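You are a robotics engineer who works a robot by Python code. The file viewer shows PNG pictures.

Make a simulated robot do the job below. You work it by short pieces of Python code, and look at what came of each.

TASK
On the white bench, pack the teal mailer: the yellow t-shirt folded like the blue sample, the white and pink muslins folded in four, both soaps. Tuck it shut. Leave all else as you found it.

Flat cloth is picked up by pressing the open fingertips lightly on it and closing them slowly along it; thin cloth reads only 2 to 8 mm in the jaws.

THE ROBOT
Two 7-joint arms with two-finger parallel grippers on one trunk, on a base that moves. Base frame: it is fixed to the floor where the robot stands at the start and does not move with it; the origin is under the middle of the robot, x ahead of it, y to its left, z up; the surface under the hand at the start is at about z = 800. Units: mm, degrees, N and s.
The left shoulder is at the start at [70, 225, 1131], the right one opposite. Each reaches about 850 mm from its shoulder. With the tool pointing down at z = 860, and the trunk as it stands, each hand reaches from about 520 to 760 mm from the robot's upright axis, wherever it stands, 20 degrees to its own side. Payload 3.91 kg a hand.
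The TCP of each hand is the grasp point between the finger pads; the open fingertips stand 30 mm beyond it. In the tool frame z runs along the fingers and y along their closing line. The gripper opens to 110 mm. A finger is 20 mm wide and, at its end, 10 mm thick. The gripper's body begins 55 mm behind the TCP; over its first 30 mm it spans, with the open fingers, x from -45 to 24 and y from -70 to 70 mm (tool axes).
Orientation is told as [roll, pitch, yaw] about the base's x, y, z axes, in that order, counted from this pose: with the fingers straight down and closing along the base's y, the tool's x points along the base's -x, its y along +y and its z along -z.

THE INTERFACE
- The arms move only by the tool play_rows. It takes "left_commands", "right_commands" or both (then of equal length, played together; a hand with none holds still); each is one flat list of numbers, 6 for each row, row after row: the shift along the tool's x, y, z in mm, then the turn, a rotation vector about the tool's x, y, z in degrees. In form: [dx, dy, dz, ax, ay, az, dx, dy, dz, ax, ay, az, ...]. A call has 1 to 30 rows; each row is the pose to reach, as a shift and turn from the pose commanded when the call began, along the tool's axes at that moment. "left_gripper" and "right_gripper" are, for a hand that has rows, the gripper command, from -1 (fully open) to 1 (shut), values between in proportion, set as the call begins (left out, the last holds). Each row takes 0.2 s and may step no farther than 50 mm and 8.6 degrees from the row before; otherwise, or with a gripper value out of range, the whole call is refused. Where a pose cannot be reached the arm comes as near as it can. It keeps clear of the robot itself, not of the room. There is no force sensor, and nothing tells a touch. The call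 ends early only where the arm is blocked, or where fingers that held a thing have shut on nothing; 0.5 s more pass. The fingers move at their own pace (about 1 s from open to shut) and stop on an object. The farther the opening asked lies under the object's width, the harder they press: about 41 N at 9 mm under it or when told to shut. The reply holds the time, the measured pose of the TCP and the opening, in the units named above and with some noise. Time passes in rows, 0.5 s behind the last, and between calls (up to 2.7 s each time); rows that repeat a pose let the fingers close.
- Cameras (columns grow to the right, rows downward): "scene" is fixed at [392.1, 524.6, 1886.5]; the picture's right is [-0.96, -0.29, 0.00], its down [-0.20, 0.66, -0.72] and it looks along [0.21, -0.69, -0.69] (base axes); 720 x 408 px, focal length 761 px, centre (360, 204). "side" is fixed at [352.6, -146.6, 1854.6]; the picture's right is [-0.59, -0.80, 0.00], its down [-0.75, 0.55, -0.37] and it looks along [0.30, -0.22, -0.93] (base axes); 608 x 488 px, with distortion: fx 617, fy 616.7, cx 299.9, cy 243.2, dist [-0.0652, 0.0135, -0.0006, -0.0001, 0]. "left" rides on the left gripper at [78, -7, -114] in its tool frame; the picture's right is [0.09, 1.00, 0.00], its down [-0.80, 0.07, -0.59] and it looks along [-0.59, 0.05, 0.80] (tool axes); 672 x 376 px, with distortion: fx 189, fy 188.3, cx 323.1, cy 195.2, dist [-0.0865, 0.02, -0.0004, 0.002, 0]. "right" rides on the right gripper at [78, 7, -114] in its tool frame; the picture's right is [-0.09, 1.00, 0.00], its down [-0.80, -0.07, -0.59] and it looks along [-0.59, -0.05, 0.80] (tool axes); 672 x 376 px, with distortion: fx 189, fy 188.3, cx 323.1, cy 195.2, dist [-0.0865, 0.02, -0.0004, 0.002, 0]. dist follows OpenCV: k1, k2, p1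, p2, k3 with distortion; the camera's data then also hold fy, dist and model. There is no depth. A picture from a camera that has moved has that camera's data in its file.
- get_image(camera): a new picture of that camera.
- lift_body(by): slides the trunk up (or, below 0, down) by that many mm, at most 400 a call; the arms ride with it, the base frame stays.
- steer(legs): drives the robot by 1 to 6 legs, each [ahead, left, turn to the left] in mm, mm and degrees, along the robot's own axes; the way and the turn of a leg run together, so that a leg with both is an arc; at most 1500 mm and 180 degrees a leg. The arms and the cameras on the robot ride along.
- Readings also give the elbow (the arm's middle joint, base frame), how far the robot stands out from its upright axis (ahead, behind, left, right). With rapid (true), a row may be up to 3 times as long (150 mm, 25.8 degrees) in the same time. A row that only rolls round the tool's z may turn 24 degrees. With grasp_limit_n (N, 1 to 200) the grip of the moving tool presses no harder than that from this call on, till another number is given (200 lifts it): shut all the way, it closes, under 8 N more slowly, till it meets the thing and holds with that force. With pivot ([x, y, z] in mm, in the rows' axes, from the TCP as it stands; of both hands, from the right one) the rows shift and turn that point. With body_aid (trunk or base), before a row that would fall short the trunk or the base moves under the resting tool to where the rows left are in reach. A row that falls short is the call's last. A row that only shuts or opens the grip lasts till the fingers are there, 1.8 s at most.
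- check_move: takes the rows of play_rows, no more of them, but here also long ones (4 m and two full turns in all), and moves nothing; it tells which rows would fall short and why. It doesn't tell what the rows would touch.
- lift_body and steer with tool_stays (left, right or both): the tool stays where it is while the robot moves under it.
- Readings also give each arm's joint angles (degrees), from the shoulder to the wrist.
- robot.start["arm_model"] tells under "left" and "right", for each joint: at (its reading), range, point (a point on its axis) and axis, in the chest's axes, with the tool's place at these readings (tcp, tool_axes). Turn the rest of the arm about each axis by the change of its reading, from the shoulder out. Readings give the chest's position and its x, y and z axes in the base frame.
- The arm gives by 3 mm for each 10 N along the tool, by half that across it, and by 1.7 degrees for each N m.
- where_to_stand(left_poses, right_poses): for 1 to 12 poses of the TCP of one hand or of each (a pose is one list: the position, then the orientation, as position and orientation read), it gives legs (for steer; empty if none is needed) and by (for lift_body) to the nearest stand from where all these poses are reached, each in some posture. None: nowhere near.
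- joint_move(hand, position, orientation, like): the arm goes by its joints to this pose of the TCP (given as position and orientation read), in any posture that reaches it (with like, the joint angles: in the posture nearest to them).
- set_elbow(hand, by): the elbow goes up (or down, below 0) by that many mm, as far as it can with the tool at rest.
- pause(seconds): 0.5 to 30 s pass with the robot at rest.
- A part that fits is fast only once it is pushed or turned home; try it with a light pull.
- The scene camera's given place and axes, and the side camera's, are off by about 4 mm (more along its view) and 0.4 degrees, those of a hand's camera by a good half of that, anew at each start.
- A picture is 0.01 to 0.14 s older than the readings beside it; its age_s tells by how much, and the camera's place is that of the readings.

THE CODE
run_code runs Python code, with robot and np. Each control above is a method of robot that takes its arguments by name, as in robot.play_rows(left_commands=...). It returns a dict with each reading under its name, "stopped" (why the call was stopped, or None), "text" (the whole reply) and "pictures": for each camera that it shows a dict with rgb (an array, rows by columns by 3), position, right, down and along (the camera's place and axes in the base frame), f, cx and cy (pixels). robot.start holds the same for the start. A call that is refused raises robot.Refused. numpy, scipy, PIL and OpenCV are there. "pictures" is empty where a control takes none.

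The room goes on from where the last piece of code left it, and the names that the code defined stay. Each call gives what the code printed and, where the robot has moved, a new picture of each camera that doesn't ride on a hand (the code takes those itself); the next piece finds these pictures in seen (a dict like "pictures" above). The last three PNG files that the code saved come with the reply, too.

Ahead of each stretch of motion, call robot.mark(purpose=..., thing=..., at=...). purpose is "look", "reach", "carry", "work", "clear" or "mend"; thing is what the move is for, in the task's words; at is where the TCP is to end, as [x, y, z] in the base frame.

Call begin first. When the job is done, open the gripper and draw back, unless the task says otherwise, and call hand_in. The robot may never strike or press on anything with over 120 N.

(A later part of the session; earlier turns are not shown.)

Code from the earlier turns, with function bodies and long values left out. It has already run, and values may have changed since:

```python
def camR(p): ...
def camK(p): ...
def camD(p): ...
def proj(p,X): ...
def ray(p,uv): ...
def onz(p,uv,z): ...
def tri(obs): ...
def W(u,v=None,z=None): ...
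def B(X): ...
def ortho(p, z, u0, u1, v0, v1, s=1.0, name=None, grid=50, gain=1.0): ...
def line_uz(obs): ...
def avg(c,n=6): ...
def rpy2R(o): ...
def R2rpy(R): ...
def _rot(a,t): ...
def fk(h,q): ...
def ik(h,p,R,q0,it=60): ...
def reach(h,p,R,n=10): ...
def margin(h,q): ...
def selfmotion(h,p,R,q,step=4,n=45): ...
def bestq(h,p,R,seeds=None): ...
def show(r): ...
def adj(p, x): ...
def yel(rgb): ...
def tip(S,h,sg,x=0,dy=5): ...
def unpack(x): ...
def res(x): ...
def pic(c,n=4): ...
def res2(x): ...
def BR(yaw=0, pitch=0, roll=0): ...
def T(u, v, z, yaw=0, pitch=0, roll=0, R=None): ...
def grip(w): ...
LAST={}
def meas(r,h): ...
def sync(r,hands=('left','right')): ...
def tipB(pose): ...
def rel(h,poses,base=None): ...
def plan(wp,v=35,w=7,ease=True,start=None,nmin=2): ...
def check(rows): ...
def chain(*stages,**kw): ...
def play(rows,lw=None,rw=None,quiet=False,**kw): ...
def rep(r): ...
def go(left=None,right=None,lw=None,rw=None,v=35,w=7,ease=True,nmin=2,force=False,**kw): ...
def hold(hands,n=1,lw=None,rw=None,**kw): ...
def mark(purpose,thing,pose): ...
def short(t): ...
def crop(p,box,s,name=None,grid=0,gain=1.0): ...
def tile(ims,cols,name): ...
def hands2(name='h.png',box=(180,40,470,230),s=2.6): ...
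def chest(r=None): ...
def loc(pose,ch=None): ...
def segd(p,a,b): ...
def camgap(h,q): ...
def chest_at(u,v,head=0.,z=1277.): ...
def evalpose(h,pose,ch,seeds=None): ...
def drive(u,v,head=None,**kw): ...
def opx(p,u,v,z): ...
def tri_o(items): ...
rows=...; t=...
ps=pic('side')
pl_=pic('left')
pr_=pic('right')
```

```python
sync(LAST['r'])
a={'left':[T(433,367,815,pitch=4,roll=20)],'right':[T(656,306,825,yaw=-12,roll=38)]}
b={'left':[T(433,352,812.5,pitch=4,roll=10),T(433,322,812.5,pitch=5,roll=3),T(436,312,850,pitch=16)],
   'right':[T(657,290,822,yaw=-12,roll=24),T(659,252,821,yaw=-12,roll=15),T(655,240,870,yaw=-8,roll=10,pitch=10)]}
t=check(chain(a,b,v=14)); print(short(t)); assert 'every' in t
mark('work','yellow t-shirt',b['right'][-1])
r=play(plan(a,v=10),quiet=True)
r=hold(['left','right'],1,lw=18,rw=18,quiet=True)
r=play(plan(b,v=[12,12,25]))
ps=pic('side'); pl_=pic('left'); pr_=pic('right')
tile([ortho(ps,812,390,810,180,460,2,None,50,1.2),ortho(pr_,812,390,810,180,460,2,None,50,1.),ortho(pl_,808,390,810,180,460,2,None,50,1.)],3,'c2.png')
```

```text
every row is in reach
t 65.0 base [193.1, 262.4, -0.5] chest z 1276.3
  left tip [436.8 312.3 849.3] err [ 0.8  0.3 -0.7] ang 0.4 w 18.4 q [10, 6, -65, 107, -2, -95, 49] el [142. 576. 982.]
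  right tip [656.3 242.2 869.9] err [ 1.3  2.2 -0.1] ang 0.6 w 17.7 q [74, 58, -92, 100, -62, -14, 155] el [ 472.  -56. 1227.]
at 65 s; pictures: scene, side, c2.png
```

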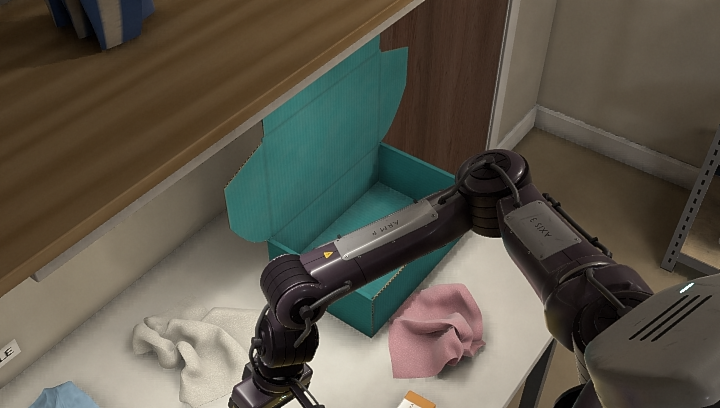

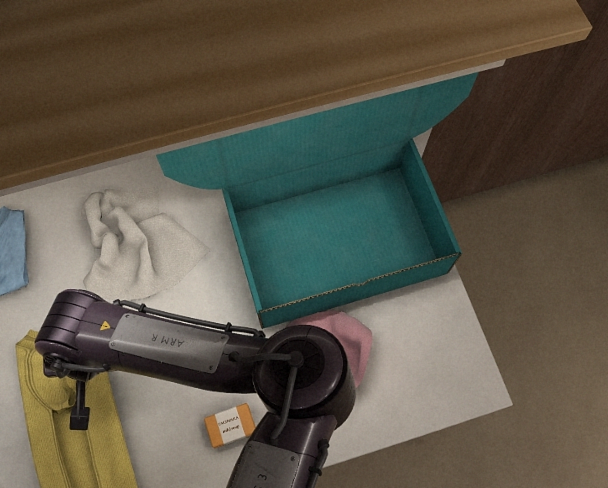

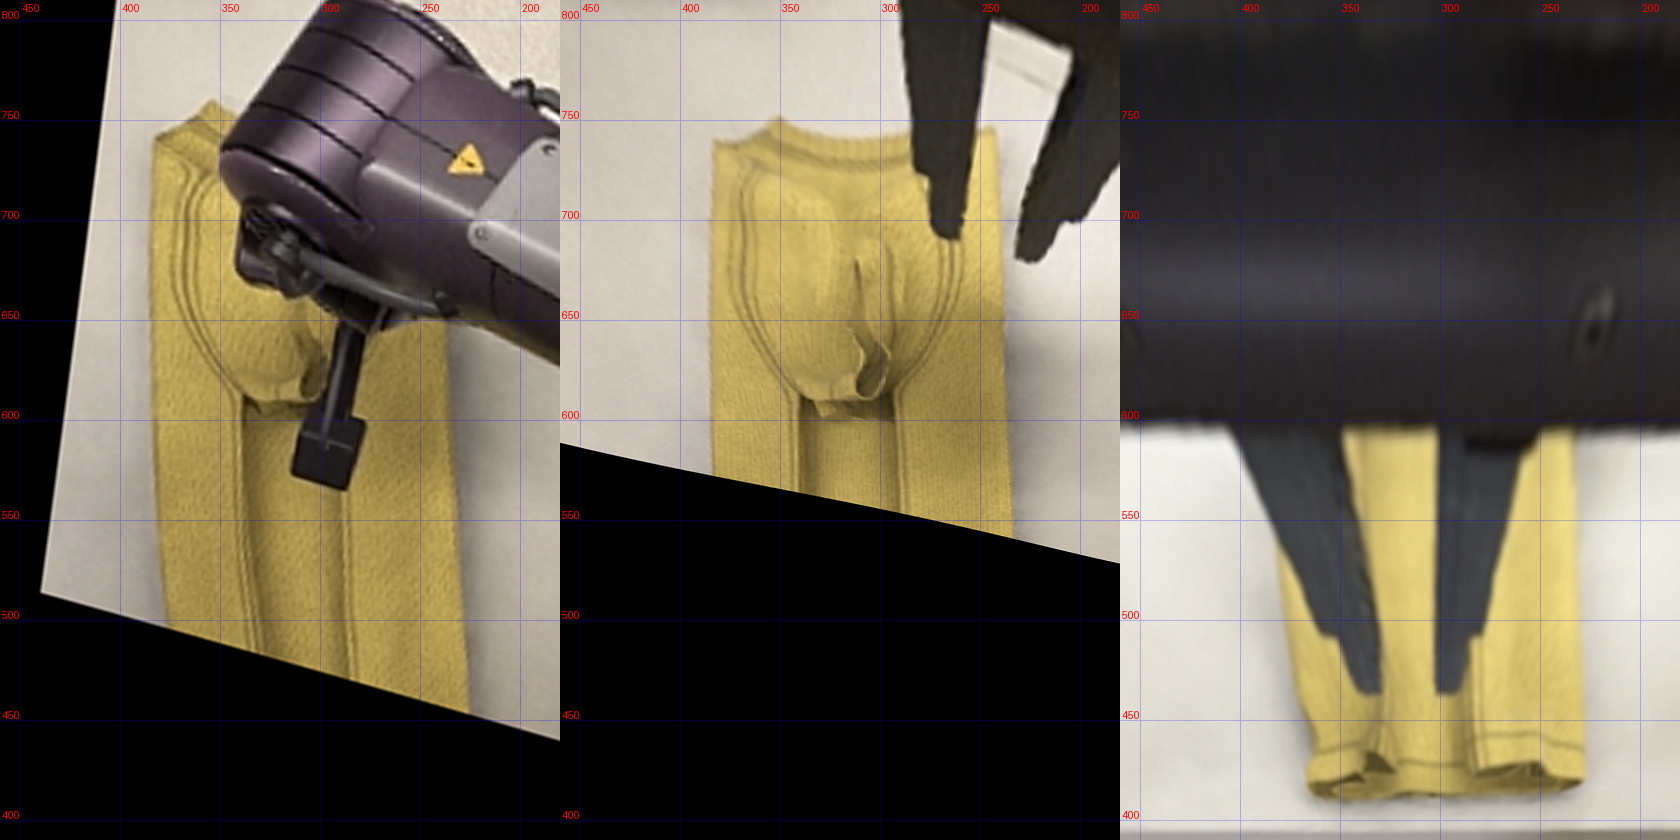

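```python
tile([crop(pr_,(310,50,450,190),5.5,None,10),crop(pl_,(230,90,400,230),4.5,None,10),crop(ps,(10,320,130,440),6.4,None,10,1.2)],2,'c2.png')
```

```text
at 65 s; pictures: c2.png
```

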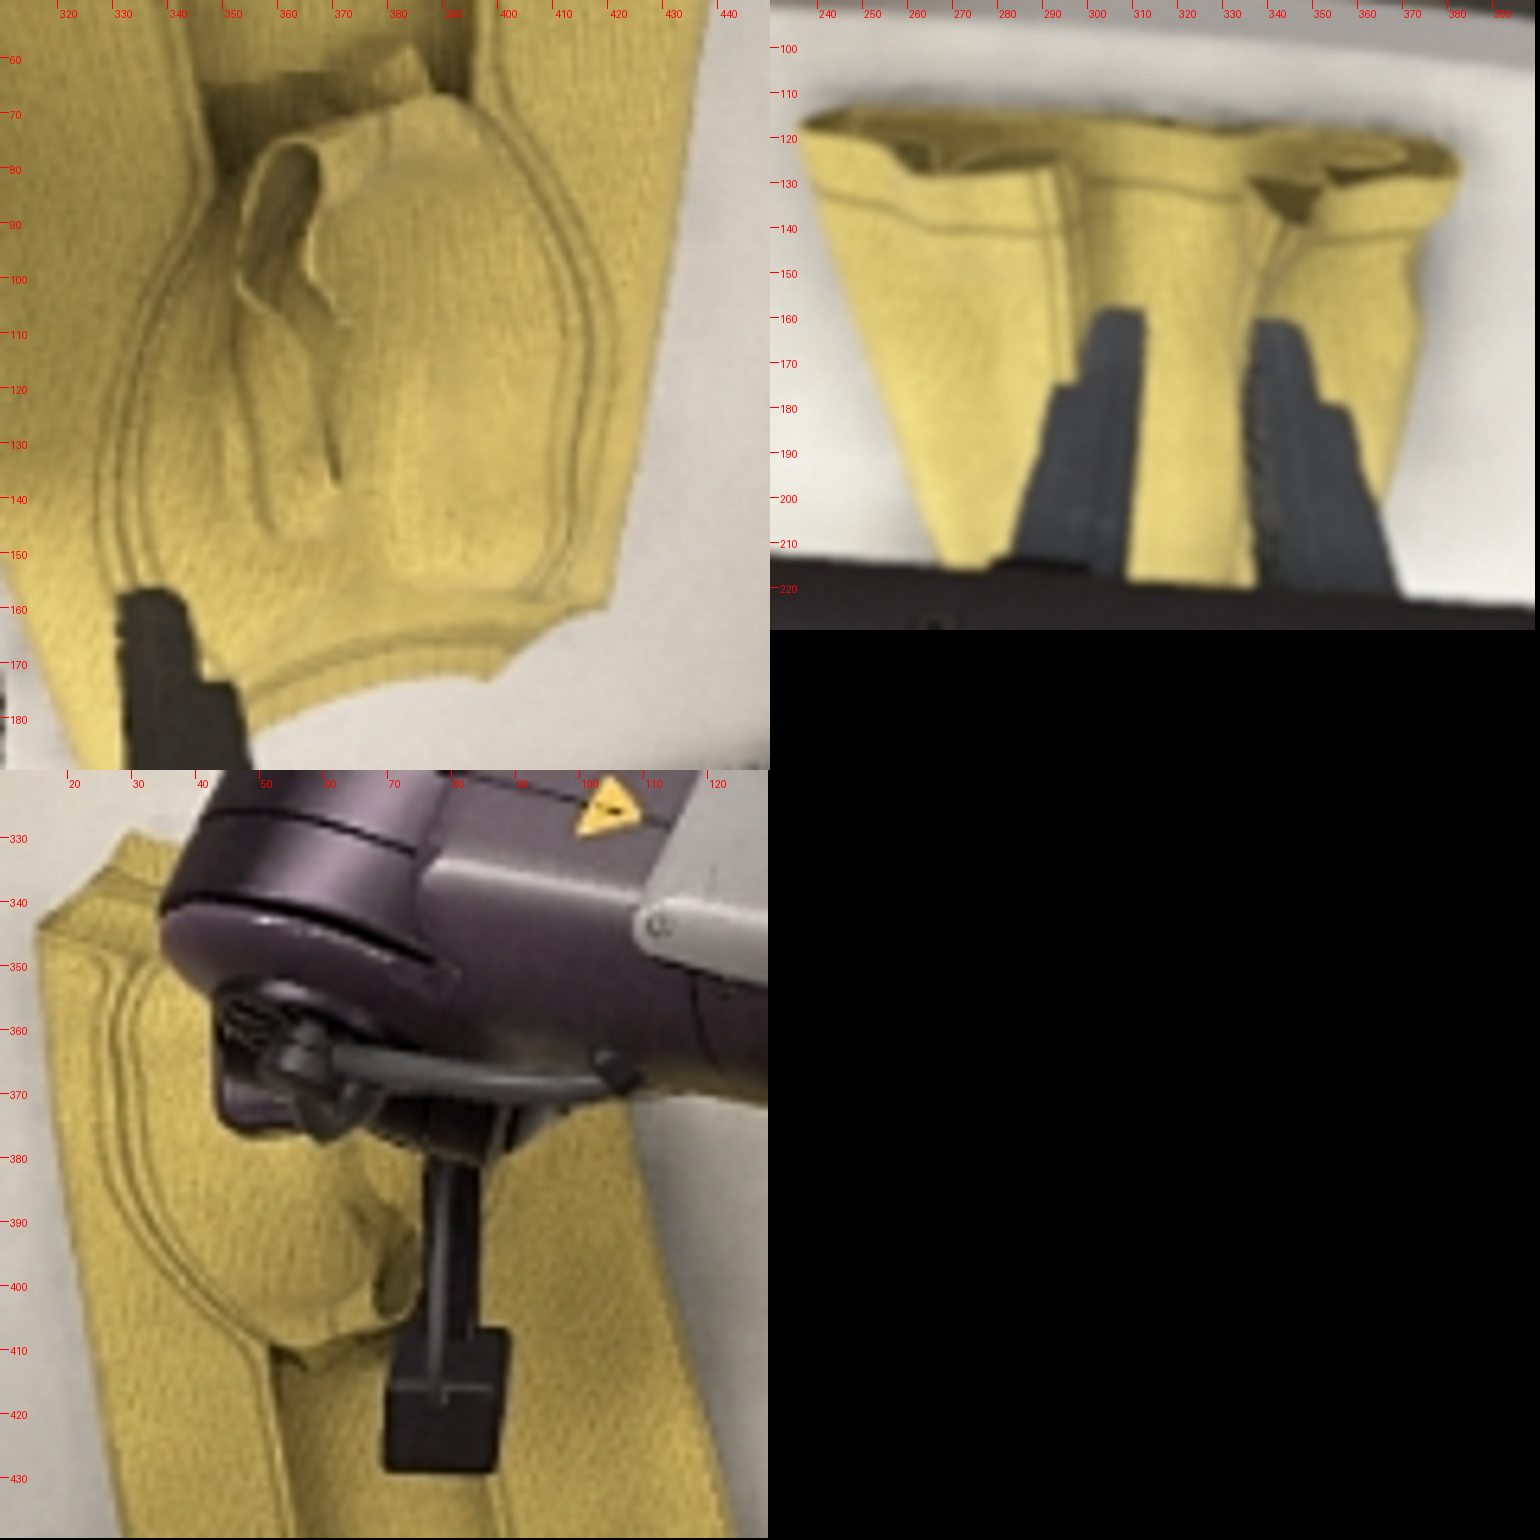

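```python
print('seam',tri_o([(ps,680,367,812),(pr_,680,370,812)]),tri_o([(ps,613,341,812),(pr_,612,343,812)]))
print('cuff corner',B(tri([(ps,(71,405.5)),(pr_,(363,75))])[0]))
for bu in (95,115,135):
    ch=chest_at(bu,305,-19.5); print(bu)
    for h,pose in (('left',T(713,372,802,yaw=-90)),('left',T(600,368,900,yaw=-90,pitch=10)),('left',T(493,360,835,yaw=-90,pitch=15)),('left',T(420,360,826,yaw=-90,pitch=5)),
                   ('right',T(716,253,802,yaw=90)),('right',T(600,250,900,yaw=90,pitch=10)),('right',T(493,243,835,yaw=90,pitch=15)),('right',T(420,243,826,yaw=90,pitch=5))):
        print('  ',h,tipB(pose).round(),evalpose(h,pose,ch))
```

```text
seam (array([678.2, 366.5, 815.7]), [1.1, 1.1]) (array([610.6, 338.7, 819.3]), [0.8, 0.8])
cuff corner [604.64778864 298.95788079 834.71520356]
95
   left [713. 372. 802.] 18 [56, -5, -25, 24, -57, -69, -18]
   left [600. 368. 900.] 10 [14, -3, -23, 100, -4, -104, -63]
   left [493. 360. 835.] 22 [-3, 14, -37, 114, -5, -92, -47]
   left [420. 360. 826.] 15 [-11, 12, -36, 119, -2, -99, -50]
   right [716. 253. 802.] 3 [76, -15, -144, 17, -55, 40, 52]
   right [600. 250. 900.] 24 [102, 16, -122, 94, -58, 0, 78]
   right [493. 243. 835.] 23 [88, 21, -120, 111, -61, -27, 88]
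   right [420. 243. 826.] 23 [88, 19, -122, 116, -61, -21, 93]
115
   left [713. 372. 802.] 20 [50, -3, -23, 34, -64, -73, -10]
   left [600. 368. 900.] 9 [11, -1, -24, 104, -4, -105, -62]
   left [493. 360. 835.] 22 [-5, 17, -39, 117, -3, -92, -44]
   left [420. 360. 826.] 16 [-13, 15, -39, 122, -1, -99, -48]
   right [716. 253. 802.] 15 [80, -7, -130, 33, -58, 25, 51]
   right [600. 250. 900.] 25 [102, 17, -122, 99, -59, -3, 80]
   right [493. 243. 835.] 23 [90, 19, -124, 115, -59, -28, 92]
   right [420. 243. 826.] 22 [87, 19, -122, 119, -62, -23, 97]
135
   left [713. 372. 802.] 16 [35, -7, -10, 54, -43, -90, -35]
   left [600. 368. 900.] 8 [8, 0, -26, 108, -3, -106, -61]
   left [493. 360. 835.] 22 [-5, 20, -44, 120, 3, -92, -45]
   left [420. 360. 826.] 17 [-14, 18, -42, 124, 0, -98, -45]
   right [716. 253. 802.] 21 [81, -2, -122, 43, -61, 16, 52]
   right [600. 250. 900.] 24 [102, 18, -121, 103, -60, -5, 83]
   right [493. 243. 835.] 23 [89, 18, -124, 117, -61, -30, 96]
   right [420. 243. 826.] 21 [89, 16, -125, 122, -60, -24, 101]
at 65 s; pictures: none, as the robot has not moved
```

```python
sync(LAST['r'])
wp={'right':[T(668,335,856,pitch=4),T(672,348,832),T(672,336,821),T(670,290,820),T(668,228,818),T(672,215,875,yaw=20,pitch=8)]}
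rows=plan(wp,v=[35,25,12,14,14,30]); t=check(rows); print(len(rows['right']),short(t)); assert 'every' in t
mark('mend','yellow t-shirt',rows['right'][-1])
r=play(rows)
pr_=pic('right')
tile([ortho(pr_,816,560,810,180,460,2.5,None,50,1.),crop(pr_,(300,30,500,230),3.2,None,20)],2,'c2.png')
```

```text
19 every row is in reach
t 69.2 base [193.1, 262.4, -0.5] chest z 1277.2
  left tip [436.7 312.2 849.2] err [-0.2 -0.1 -0.1] ang 0.1 w 18.4 q [10, 6, -65, 107, -2, -95, 49] el [141. 576. 983.]
  right tip [671.9 214.6 875. ] err [-0.1 -0.4 -0. ] ang 0.3 w 17.7 q [82, 52, -98, 94, -71, -13, 130] el [ 494.  -27. 1245.]
at 69 s; pictures: scene, side, c2.png
```

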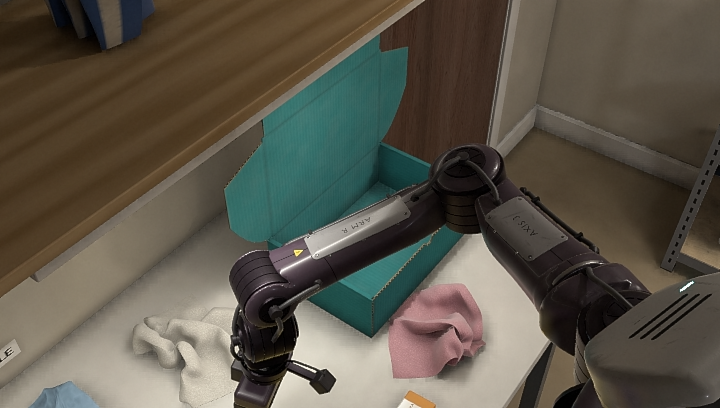

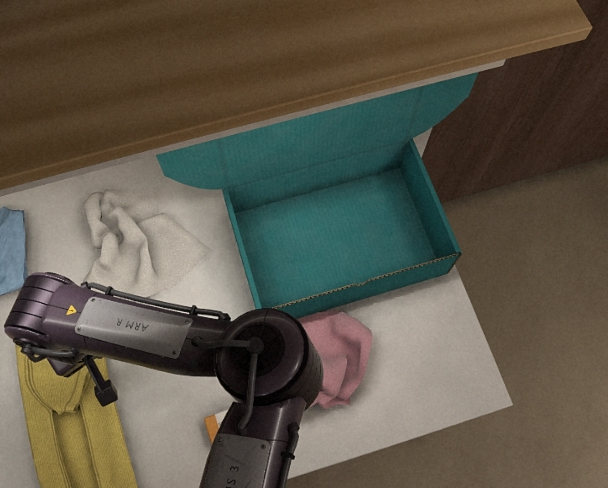

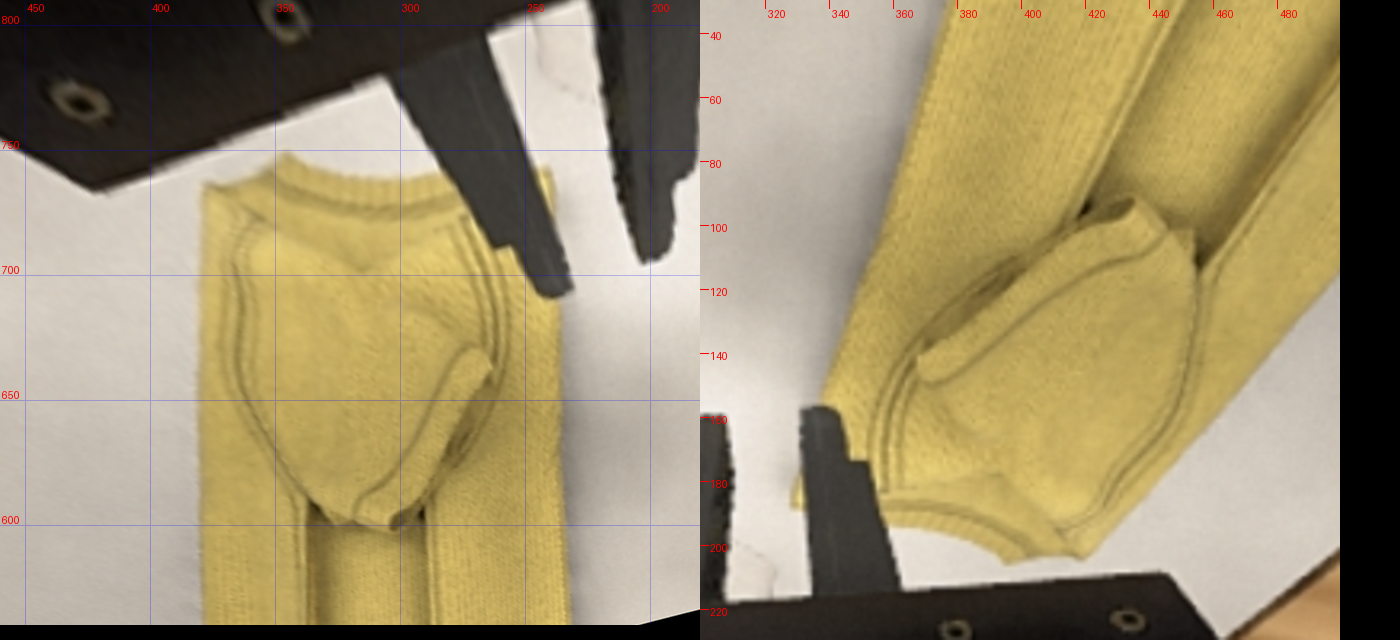

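```python
mark('reach','yellow t-shirt',T(714,252,830,yaw=90))
r=drive(122,305,-19.5,tool_stays='both')
app={'left':[T(560,375,880,yaw=-50,pitch=10),T(712,371,825,yaw=-90)],'right':[T(690,225,870,yaw=55,pitch=5),T(714,251,825,yaw=90)]}
f={'left':[T(712,371,802,yaw=-90),T(690,371,850,yaw=-90,pitch=4),T(590,367,900,yaw=-90,pitch=12),T(515,363,870,yaw=-90,pitch=20),T(493,361,836,yaw=-90,pitch=22)],
   'right':[T(714,251,802,yaw=90),T(692,251,850,yaw=90,pitch=4),T(592,247,900,yaw=90,pitch=12),T(517,243,870,yaw=90,pitch=20),T(495,241,836,yaw=90,pitch=22)]}
print(short(check(chain(app)))); print(short(check(chain(app,f))))
```

```text
base uv [123.  306.6] heading -19.0
t 72.4 base [218.3, 248.0, -19.0] chest z 1277.7
  left tip [435.8 313.9 849.5] err [0. 0. 0.] ang 0.0 w 18.4 q [5, 24, -62, 123, 5, -97, 60] el [222. 634. 998.]
  right tip [671.7 218.5 874.7] err [0. 0. 0.] ang 0.0 w 17.7 q [82, 22, -99, 79, -73, -12, 126] el [ 476.  -14. 1235.]
left hand would fall short: row 5, 6, 7, 8, 9, 10, 11, 12, 13, 14, 15 (row 5: the arm would meet the robot's body; short by 17.0 mm and 6.0 degrees; another posture of the arm reaches the last pose)
left hand would fall short: row 5, 6, 7, 8, 9, 10, 11, 12, 13, 14, 15, 16, 17, 18, 19, 20, 21, 22, 23, 24, 25, 26 (row 5: the arm would meet the robot's body; short by 17.0 mm and 6.0 degrees; another posture of the arm reaches the last pose)
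at 72 s; pictures: scene, side
```

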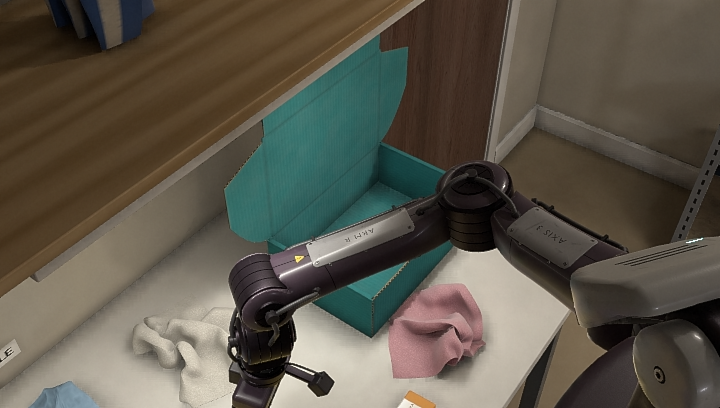

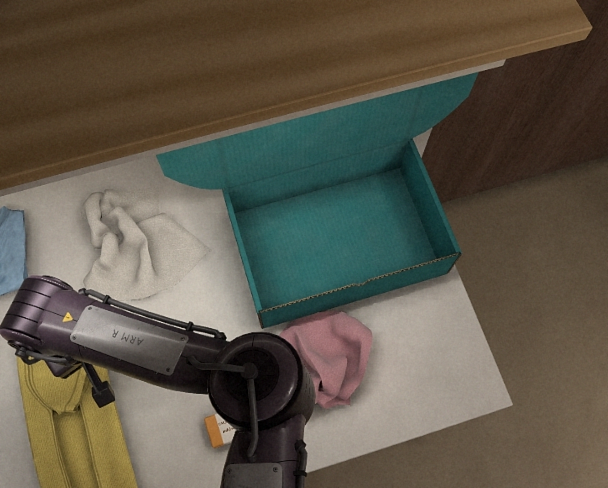

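```python
app={'left':[T(560,375,850,yaw=-45,pitch=20),T(660,375,842,yaw=-78,pitch=12),T(712,369,825,yaw=-90)],'right':[T(685,222,870,yaw=50,pitch=8),T(700,235,855,yaw=78,pitch=5),T(714,250,825,yaw=90)]}
print(short(check(chain(app)))); print(short(check(chain(app,f))))
ps=pic('side'); pr_=pic('right'); pl_=pic('left')
tile([ortho(ps,808,390,810,180,460,2,None,50,1.2),ortho(pr_,808,390,810,180,460,2,None,50,1.),ortho(pl_,808,390,810,180,460,2,None,50,1.)],3,'c2.png')
```

```text
every row is in reach
every row is in reach
at 72 s; pictures: scene, side, c2.png
```

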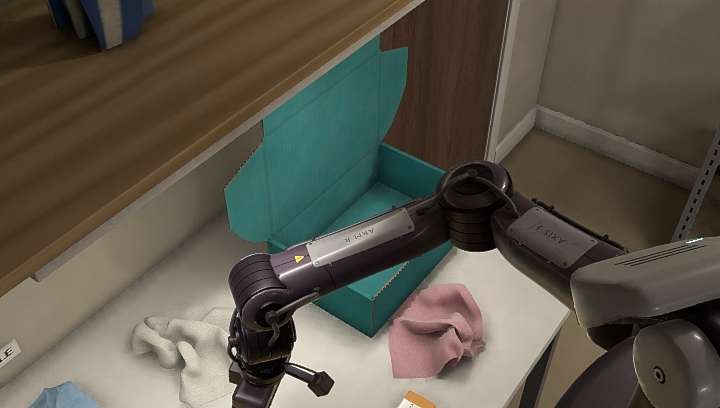

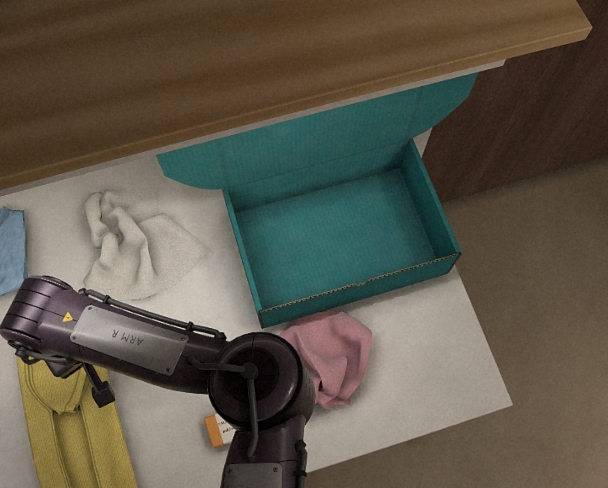

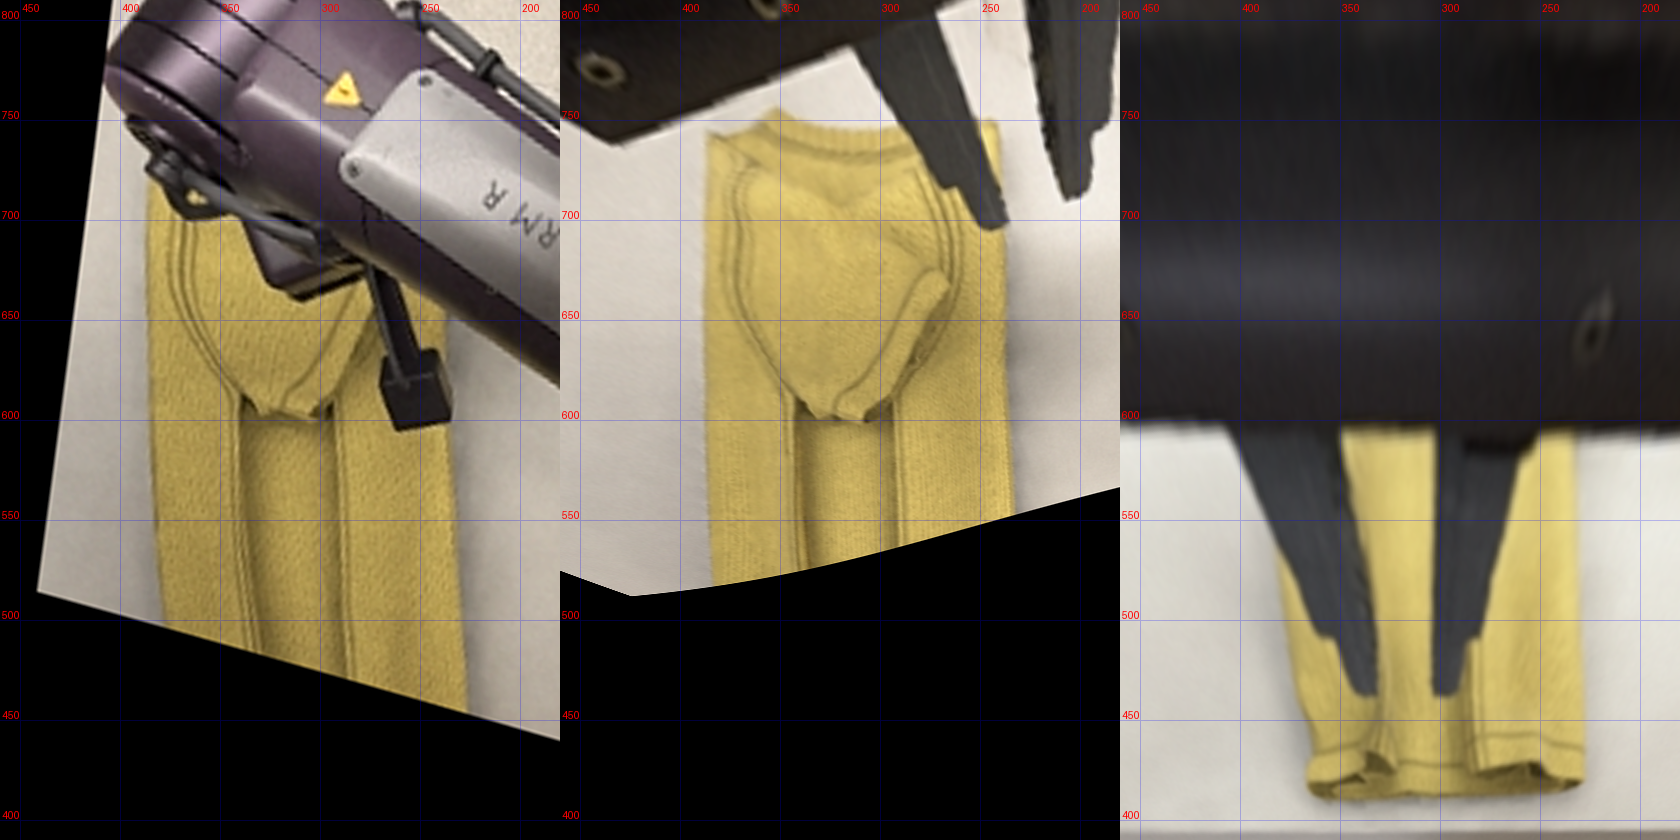

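```python
app={'left':[T(560,375,852,yaw=-45,pitch=20),T(660,376,846,yaw=-78,pitch=12),T(713,372,828,yaw=-90)],'right':[T(685,222,870,yaw=50,pitch=8),T(702,237,855,yaw=78,pitch=5),T(718,254,828,yaw=90)]}
rows=plan(app); t=check(rows); print(short(t)); assert 'every' in t
mark('reach','yellow t-shirt',rows['right'][-1])
r=play(rows,lw=42,rw=42)
pr_=pic('right'); pl_=pic('left')
tile([crop(pl_,(200,60,450,230),2.8,None,20),crop(pr_,(200,60,450,230),2.8,None,20),ortho(pl_,808,650,790,290,430,4,None,10,1.),ortho(pr_,808,650,790,200,340,4,None,10,1.)],2,'c2.png')
```

```text
every row is in reach
t 76.8 base [218.3, 248.0, -19.0] chest z 1278.8
  left tip [712.4 371.5 828. ] err [-0.6 -0.5  0. ] ang 0.1 w 42.3 q [35, -9, -8, 58, -35, -94, -44] el [ 376.  482. 1047.]
  right tip [718.1 252.7 827.7] err [ 0.1 -1.3 -0.3] ang 0.2 w 41.7 q [82, -1, -116, 42, -66, 14, 48] el [ 489.  103. 1230.]
at 77 s; pictures: scene, side, c2.png
```

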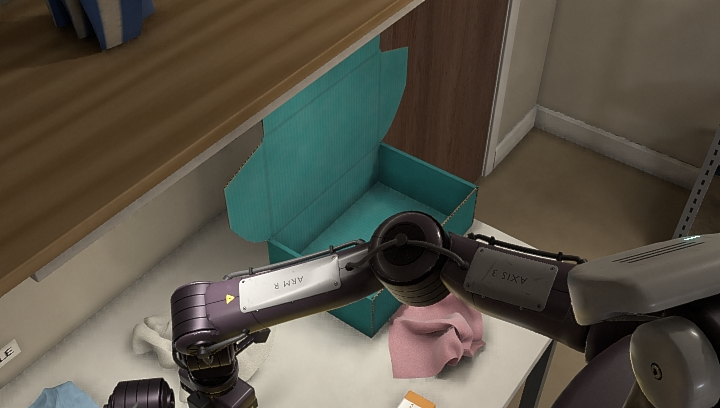

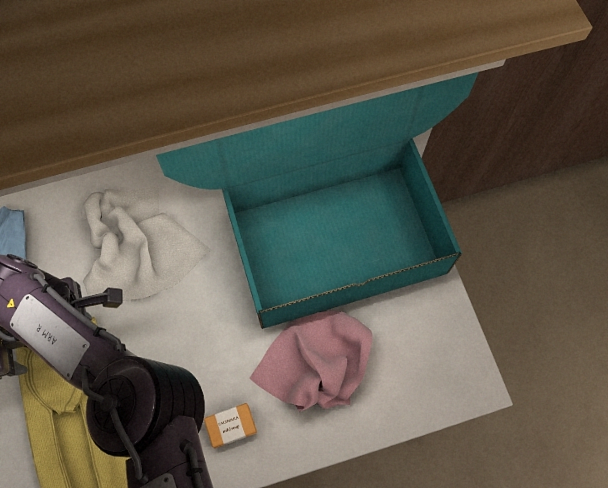

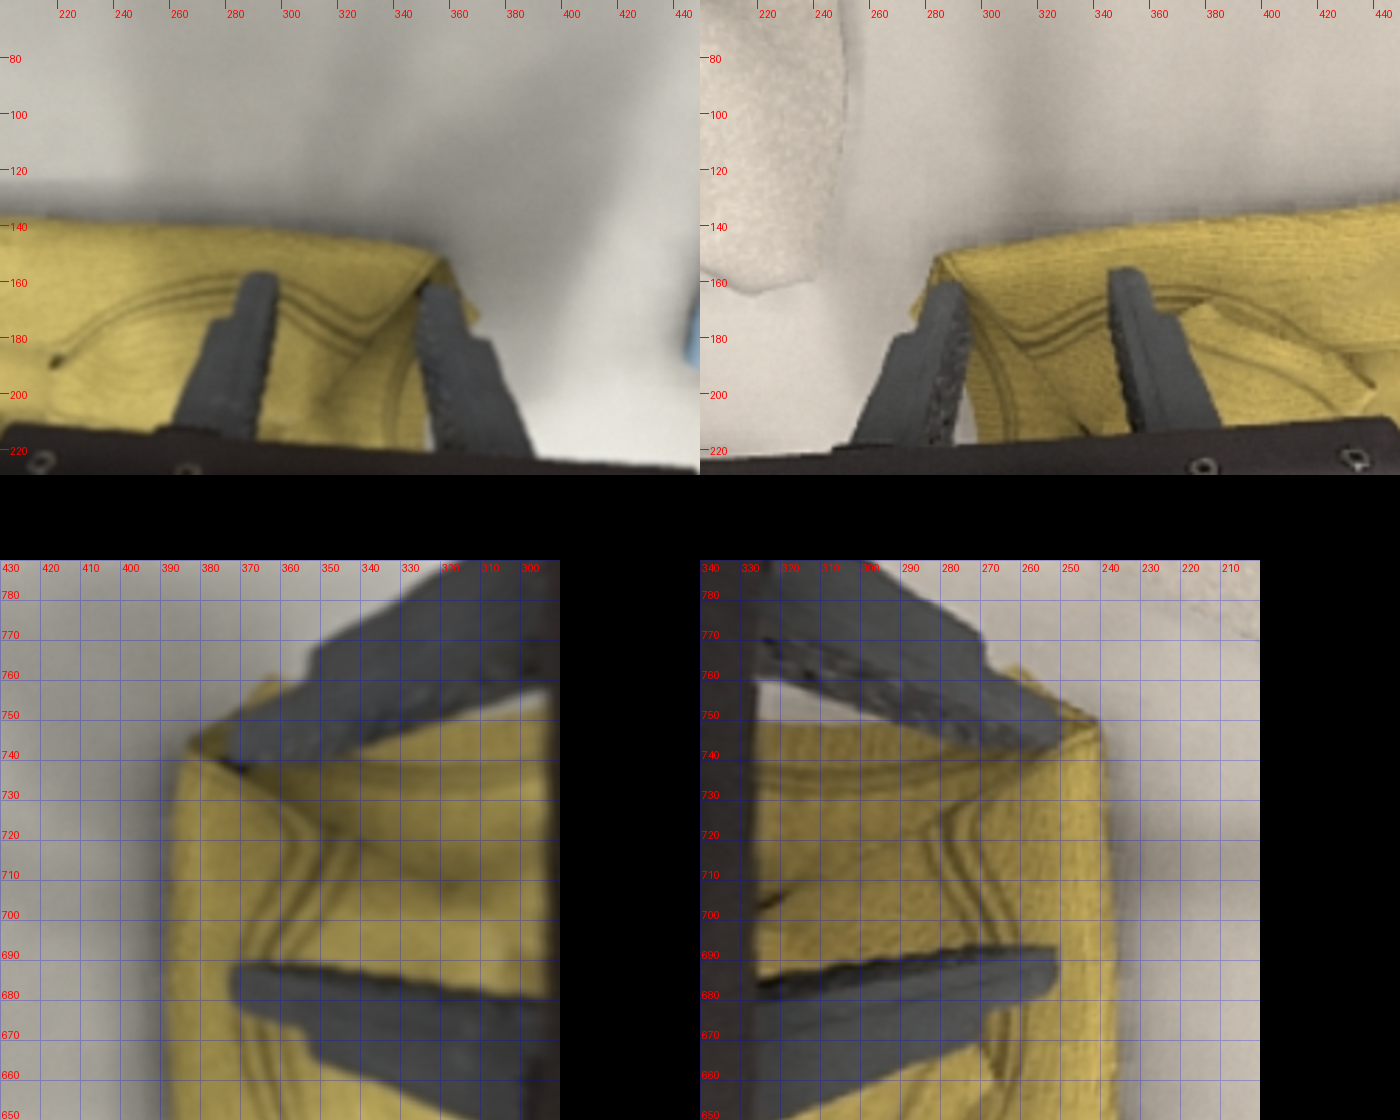

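```python
sync(LAST['r'])
mark('reach','yellow t-shirt',T(716,253,801.5,yaw=90))
r=go(left=[T(711,373,801.5,yaw=-90)],right=[T(716,252,801.5,yaw=90)],v=10)
r=hold(['left','right'],8,lw=0,rw=0,grasp_limit_n=7)
pr_=pic('right'); pl_=pic('left'); ps=pic('side')
tile([crop(pl_,(200,100,400,230),3.5,None,20),crop(pr_,(240,100,440,230),3.5,None,20),ortho(pl_,808,390,790,180,430,1.6,None,50,1.),ortho(pr_,808,390,790,180,430,1.6,None,50,1.)],2,'c2.png')
```

```text
t 78.1 base [218.3, 248.0, -19.0] chest z 1279.1
  left tip [711.1 373.1 803.7] err [0.1 0.1 2.2] ang 0.1 w 42.2 q [35, -7, -11, 54, -34, -90, -43] el [ 377.  489. 1047.]
  right tip [716.1 252.7 804.5] err [0.1 0.7 3. ] ang 0.1 w 41.7 q [79, -3, -118, 37, -64, 14, 46] el [ 485.  112. 1215.]
t 82.8 base [218.3, 248.0, -19.0] chest z 1278.9
  left tip [711.3 373.6 803.9] err [0.3 0.6 2.4] ang 0.2 w 7.5 q [35, -7, -11, 54, -34, -90, -43] el [ 377.  490. 1047.]
  right tip [716.2 253.1 805.1] err [0.2 1.1 3.6] ang 0.6 w 14.3 q [79, -2, -117, 38, -64, 13, 46] el [ 486.  111. 1215.]
at 83 s; pictures: scene, side, c2.png
```

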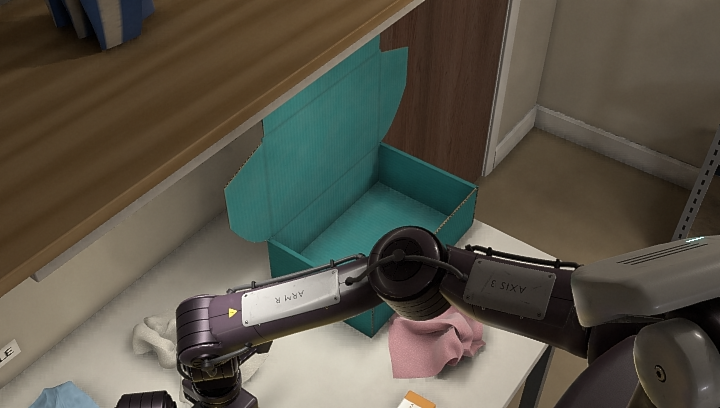

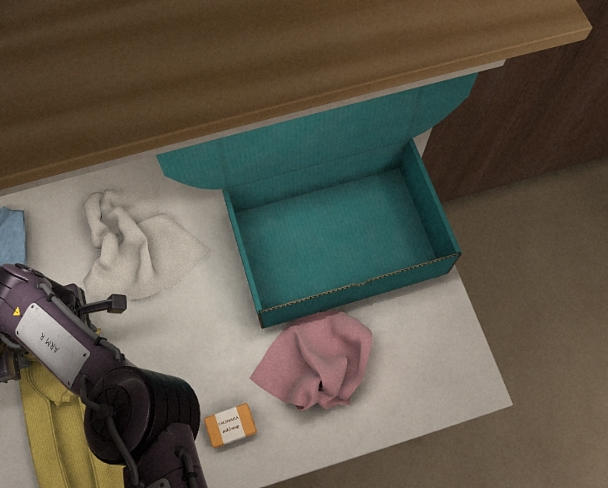

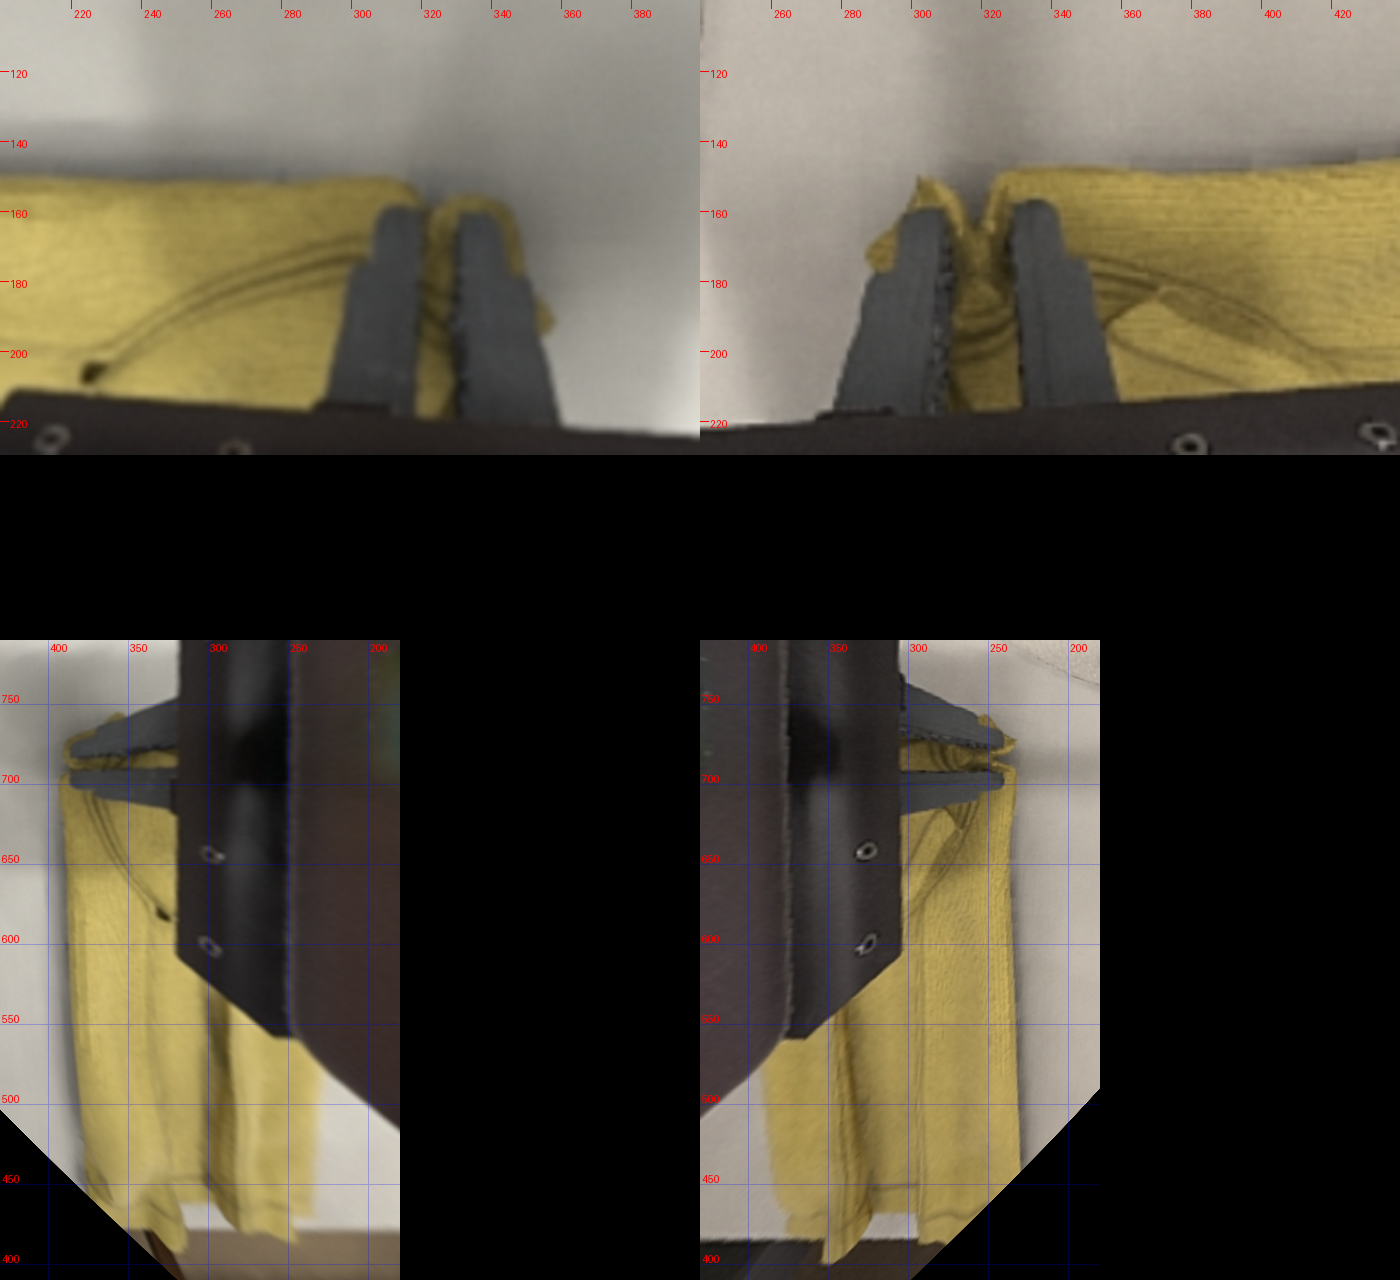

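```python
r=hold(['left','right'],1,lw=0,rw=0,grasp_limit_n=25)
f={'left':[T(692,372,848,yaw=-90,pitch=4),T(595,368,908,yaw=-89,pitch=12),T(518,364,878,yaw=-88,pitch=20),T(490,362,836,yaw=-88,pitch=24)],
   'right':[T(697,251,848,yaw=90,pitch=4),T(600,247,908,yaw=91,pitch=12),T(523,243,878,yaw=92,pitch=20),T(495,241,836,yaw=92,pitch=24)]}
rows=plan(f,v=22); t=check(rows); print(len(rows['left']),short(t)); assert 'every' in t
mark('work','yellow t-shirt',rows['right'][-1])
r=play(rows)
pr_=pic('right'); pl_=pic('left'); ps=pic('side')
tile([crop(pl_,(200,60,500,230),2.5,None,20),crop(pr_,(140,60,440,230),2.5,None,20),ortho(pl_,812,380,680,180,450,2,None,50,1.),ortho(pr_,812,380,680,180,450,2,None,50,1.)],2,'c2.png')
```

```text
t 83.8 base [218.3, 248.0, -19.0] chest z 1278.9
  left tip [711.5 372.9 803.9] err [ 0.5 -0.1  2.4] ang 0.4 w 5.1 q [35, -7, -10, 54, -34, -89, -44] el [ 376.  490. 1046.]
  right tip [716.5 253.3 805. ] err [0.5 1.3 3.5] ang 0.4 w 7.5 q [79, -2, -117, 38, -64, 14, 46] el [ 485.  112. 1215.]
16 every row is in reach
t 88.7 base [218.3, 248.0, -19.0] chest z 1277.4
  left tip [491.  362.5 835.8] err [ 1.   0.5 -0.2] ang 0.1 w 4.9 q [3, 31, -51, 122, -17, -85, -14] el [ 217.  670. 1013.]
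  right tip [495.1 241.2 835.9] err [ 0.1  0.2 -0.1] ang 0.3 w 7.0 q [84, 20, -120, 118, -66, -44, 95] el [ 480.   -3. 1236.]
at 89 s; pictures: scene, side, c2.png
```

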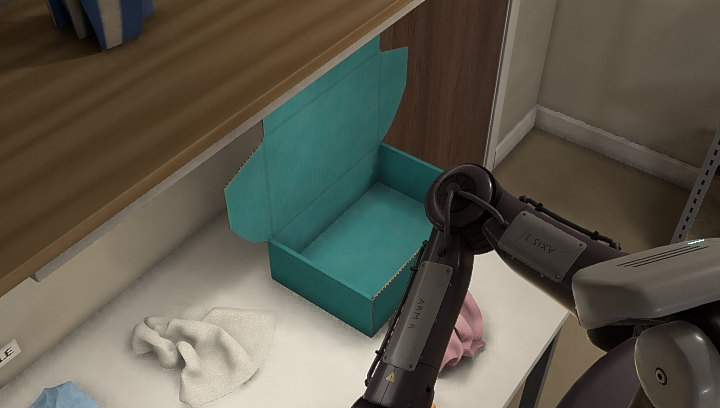

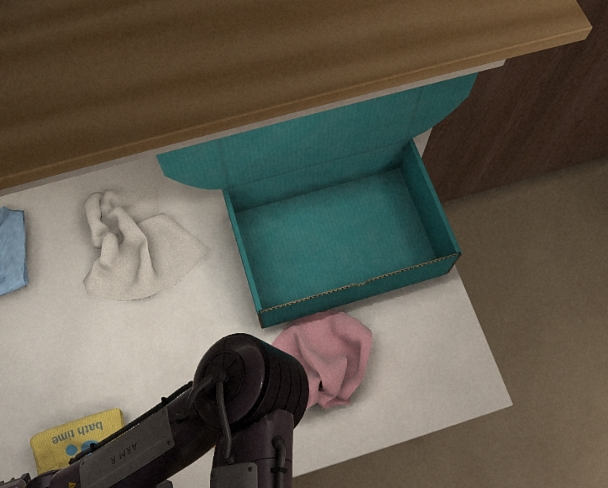

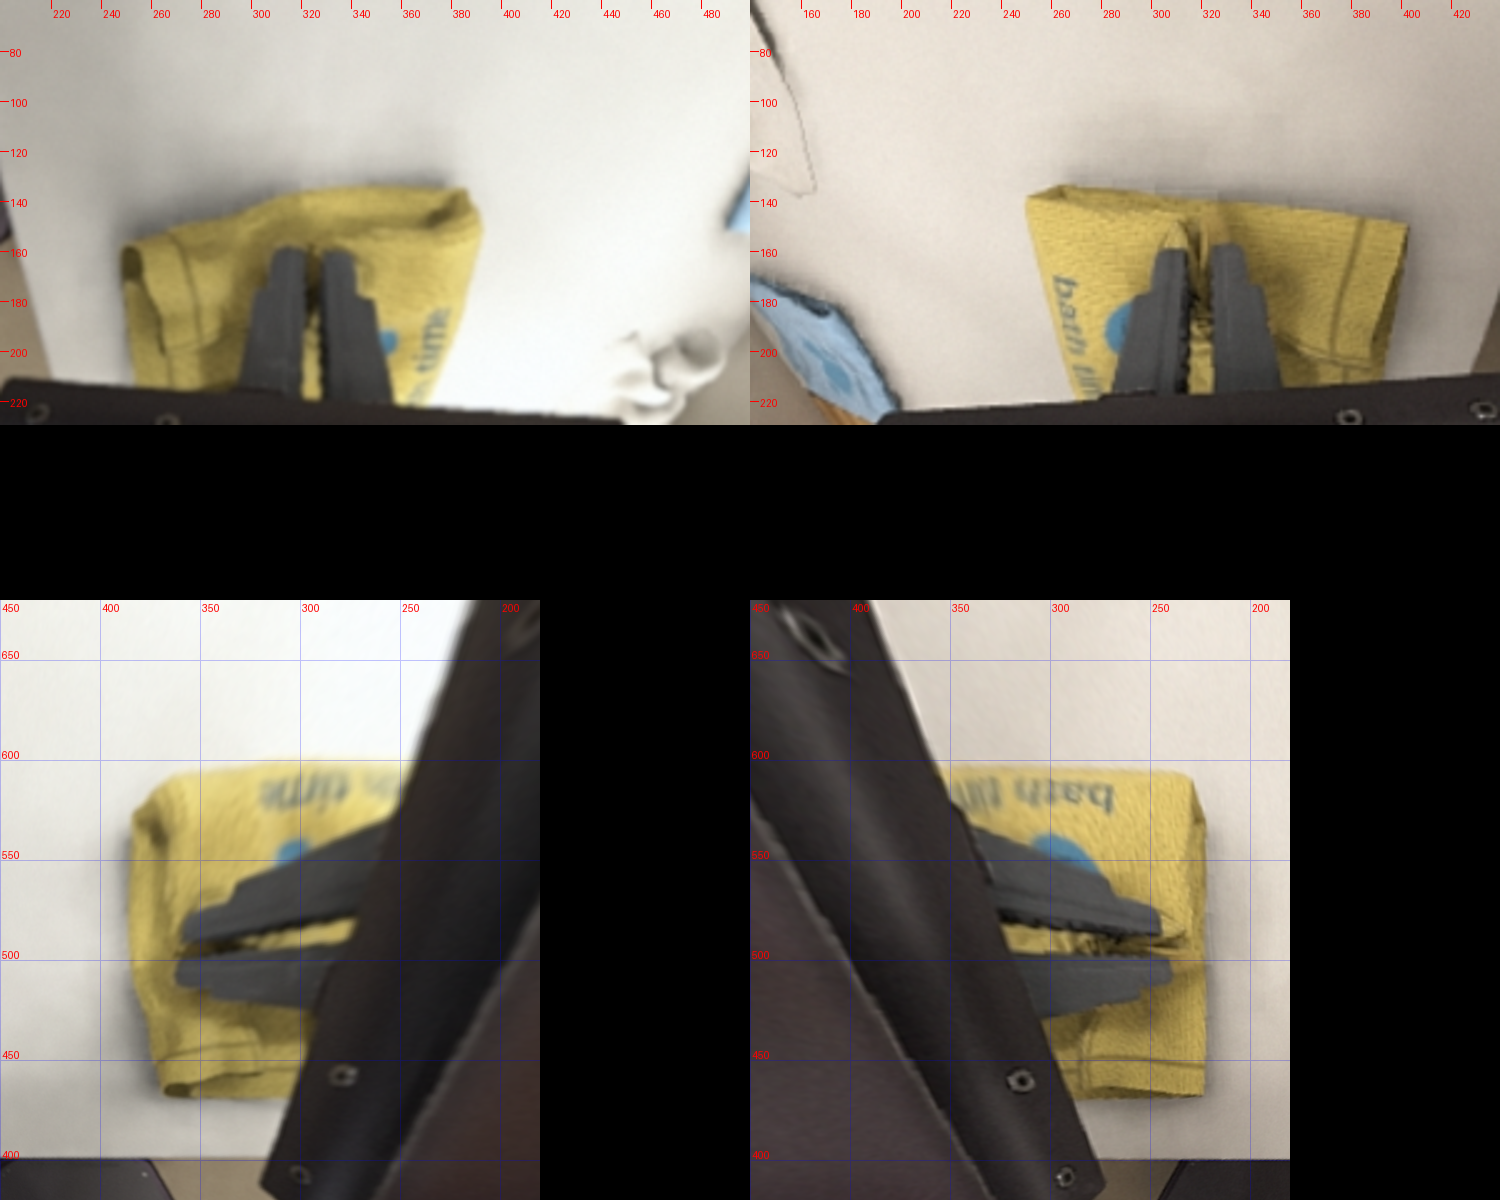

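```python
sync(LAST['r'])
a={'left':[T(487,364,832,yaw=-88,pitch=24)],'right':[T(491,243,832,yaw=92,pitch=24)]}
b={'left':[T(468,363,827,yaw=-88,pitch=14),T(435,361,824.5,yaw=-88,pitch=5),T(400,360,822,yaw=-88,pitch=0),T(398,364,870,yaw=-88,pitch=8)],
   'right':[T(472,243,827,yaw=92,pitch=14),T(439,242,824.5,yaw=92,pitch=5),T(404,241,822,yaw=92,pitch=0),T(402,238,870,yaw=92,pitch=8)]}
t=check(chain(a,b,v=14)); print(short(t)); assert 'every' in t
mark('work','yellow t-shirt',b['right'][-1])
r=play(plan(a,v=10),quiet=True)
r=hold(['left','right'],1,lw=22,rw=22,quiet=True)
r=play(plan(b,v=[12,12,12,25]))
pr_=pic('right'); pl_=pic('left'); ps=pic('side')
tile([crop(pl_,(230,60,530,230),2.5,None,20),crop(pr_,(110,60,410,230),2.5,None,20),ortho(pl_,820,380,680,180,450,2,None,50,1.),ortho(pr_,820,380,680,180,450,2,None,50,1.)],2,'c2.png')
```

```text
every row is in reach
t 93.5 base [218.3, 248.0, -19.0] chest z 1278.6
  left tip [397.1 364.1 869.1] err [-0.9  0.1 -0.9] ang 0.4 w 21.9 q [-20, 15, -35, 132, -22, -102, -30] el [106. 594. 998.]
  right tip [400.7 238.5 869.5] err [-1.3  0.5 -0.5] ang 0.2 w 21.9 q [89, 19, -117, 130, -72, -26, 107] el [ 484.    0. 1263.]
at 94 s; pictures: scene, side, c2.png
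```

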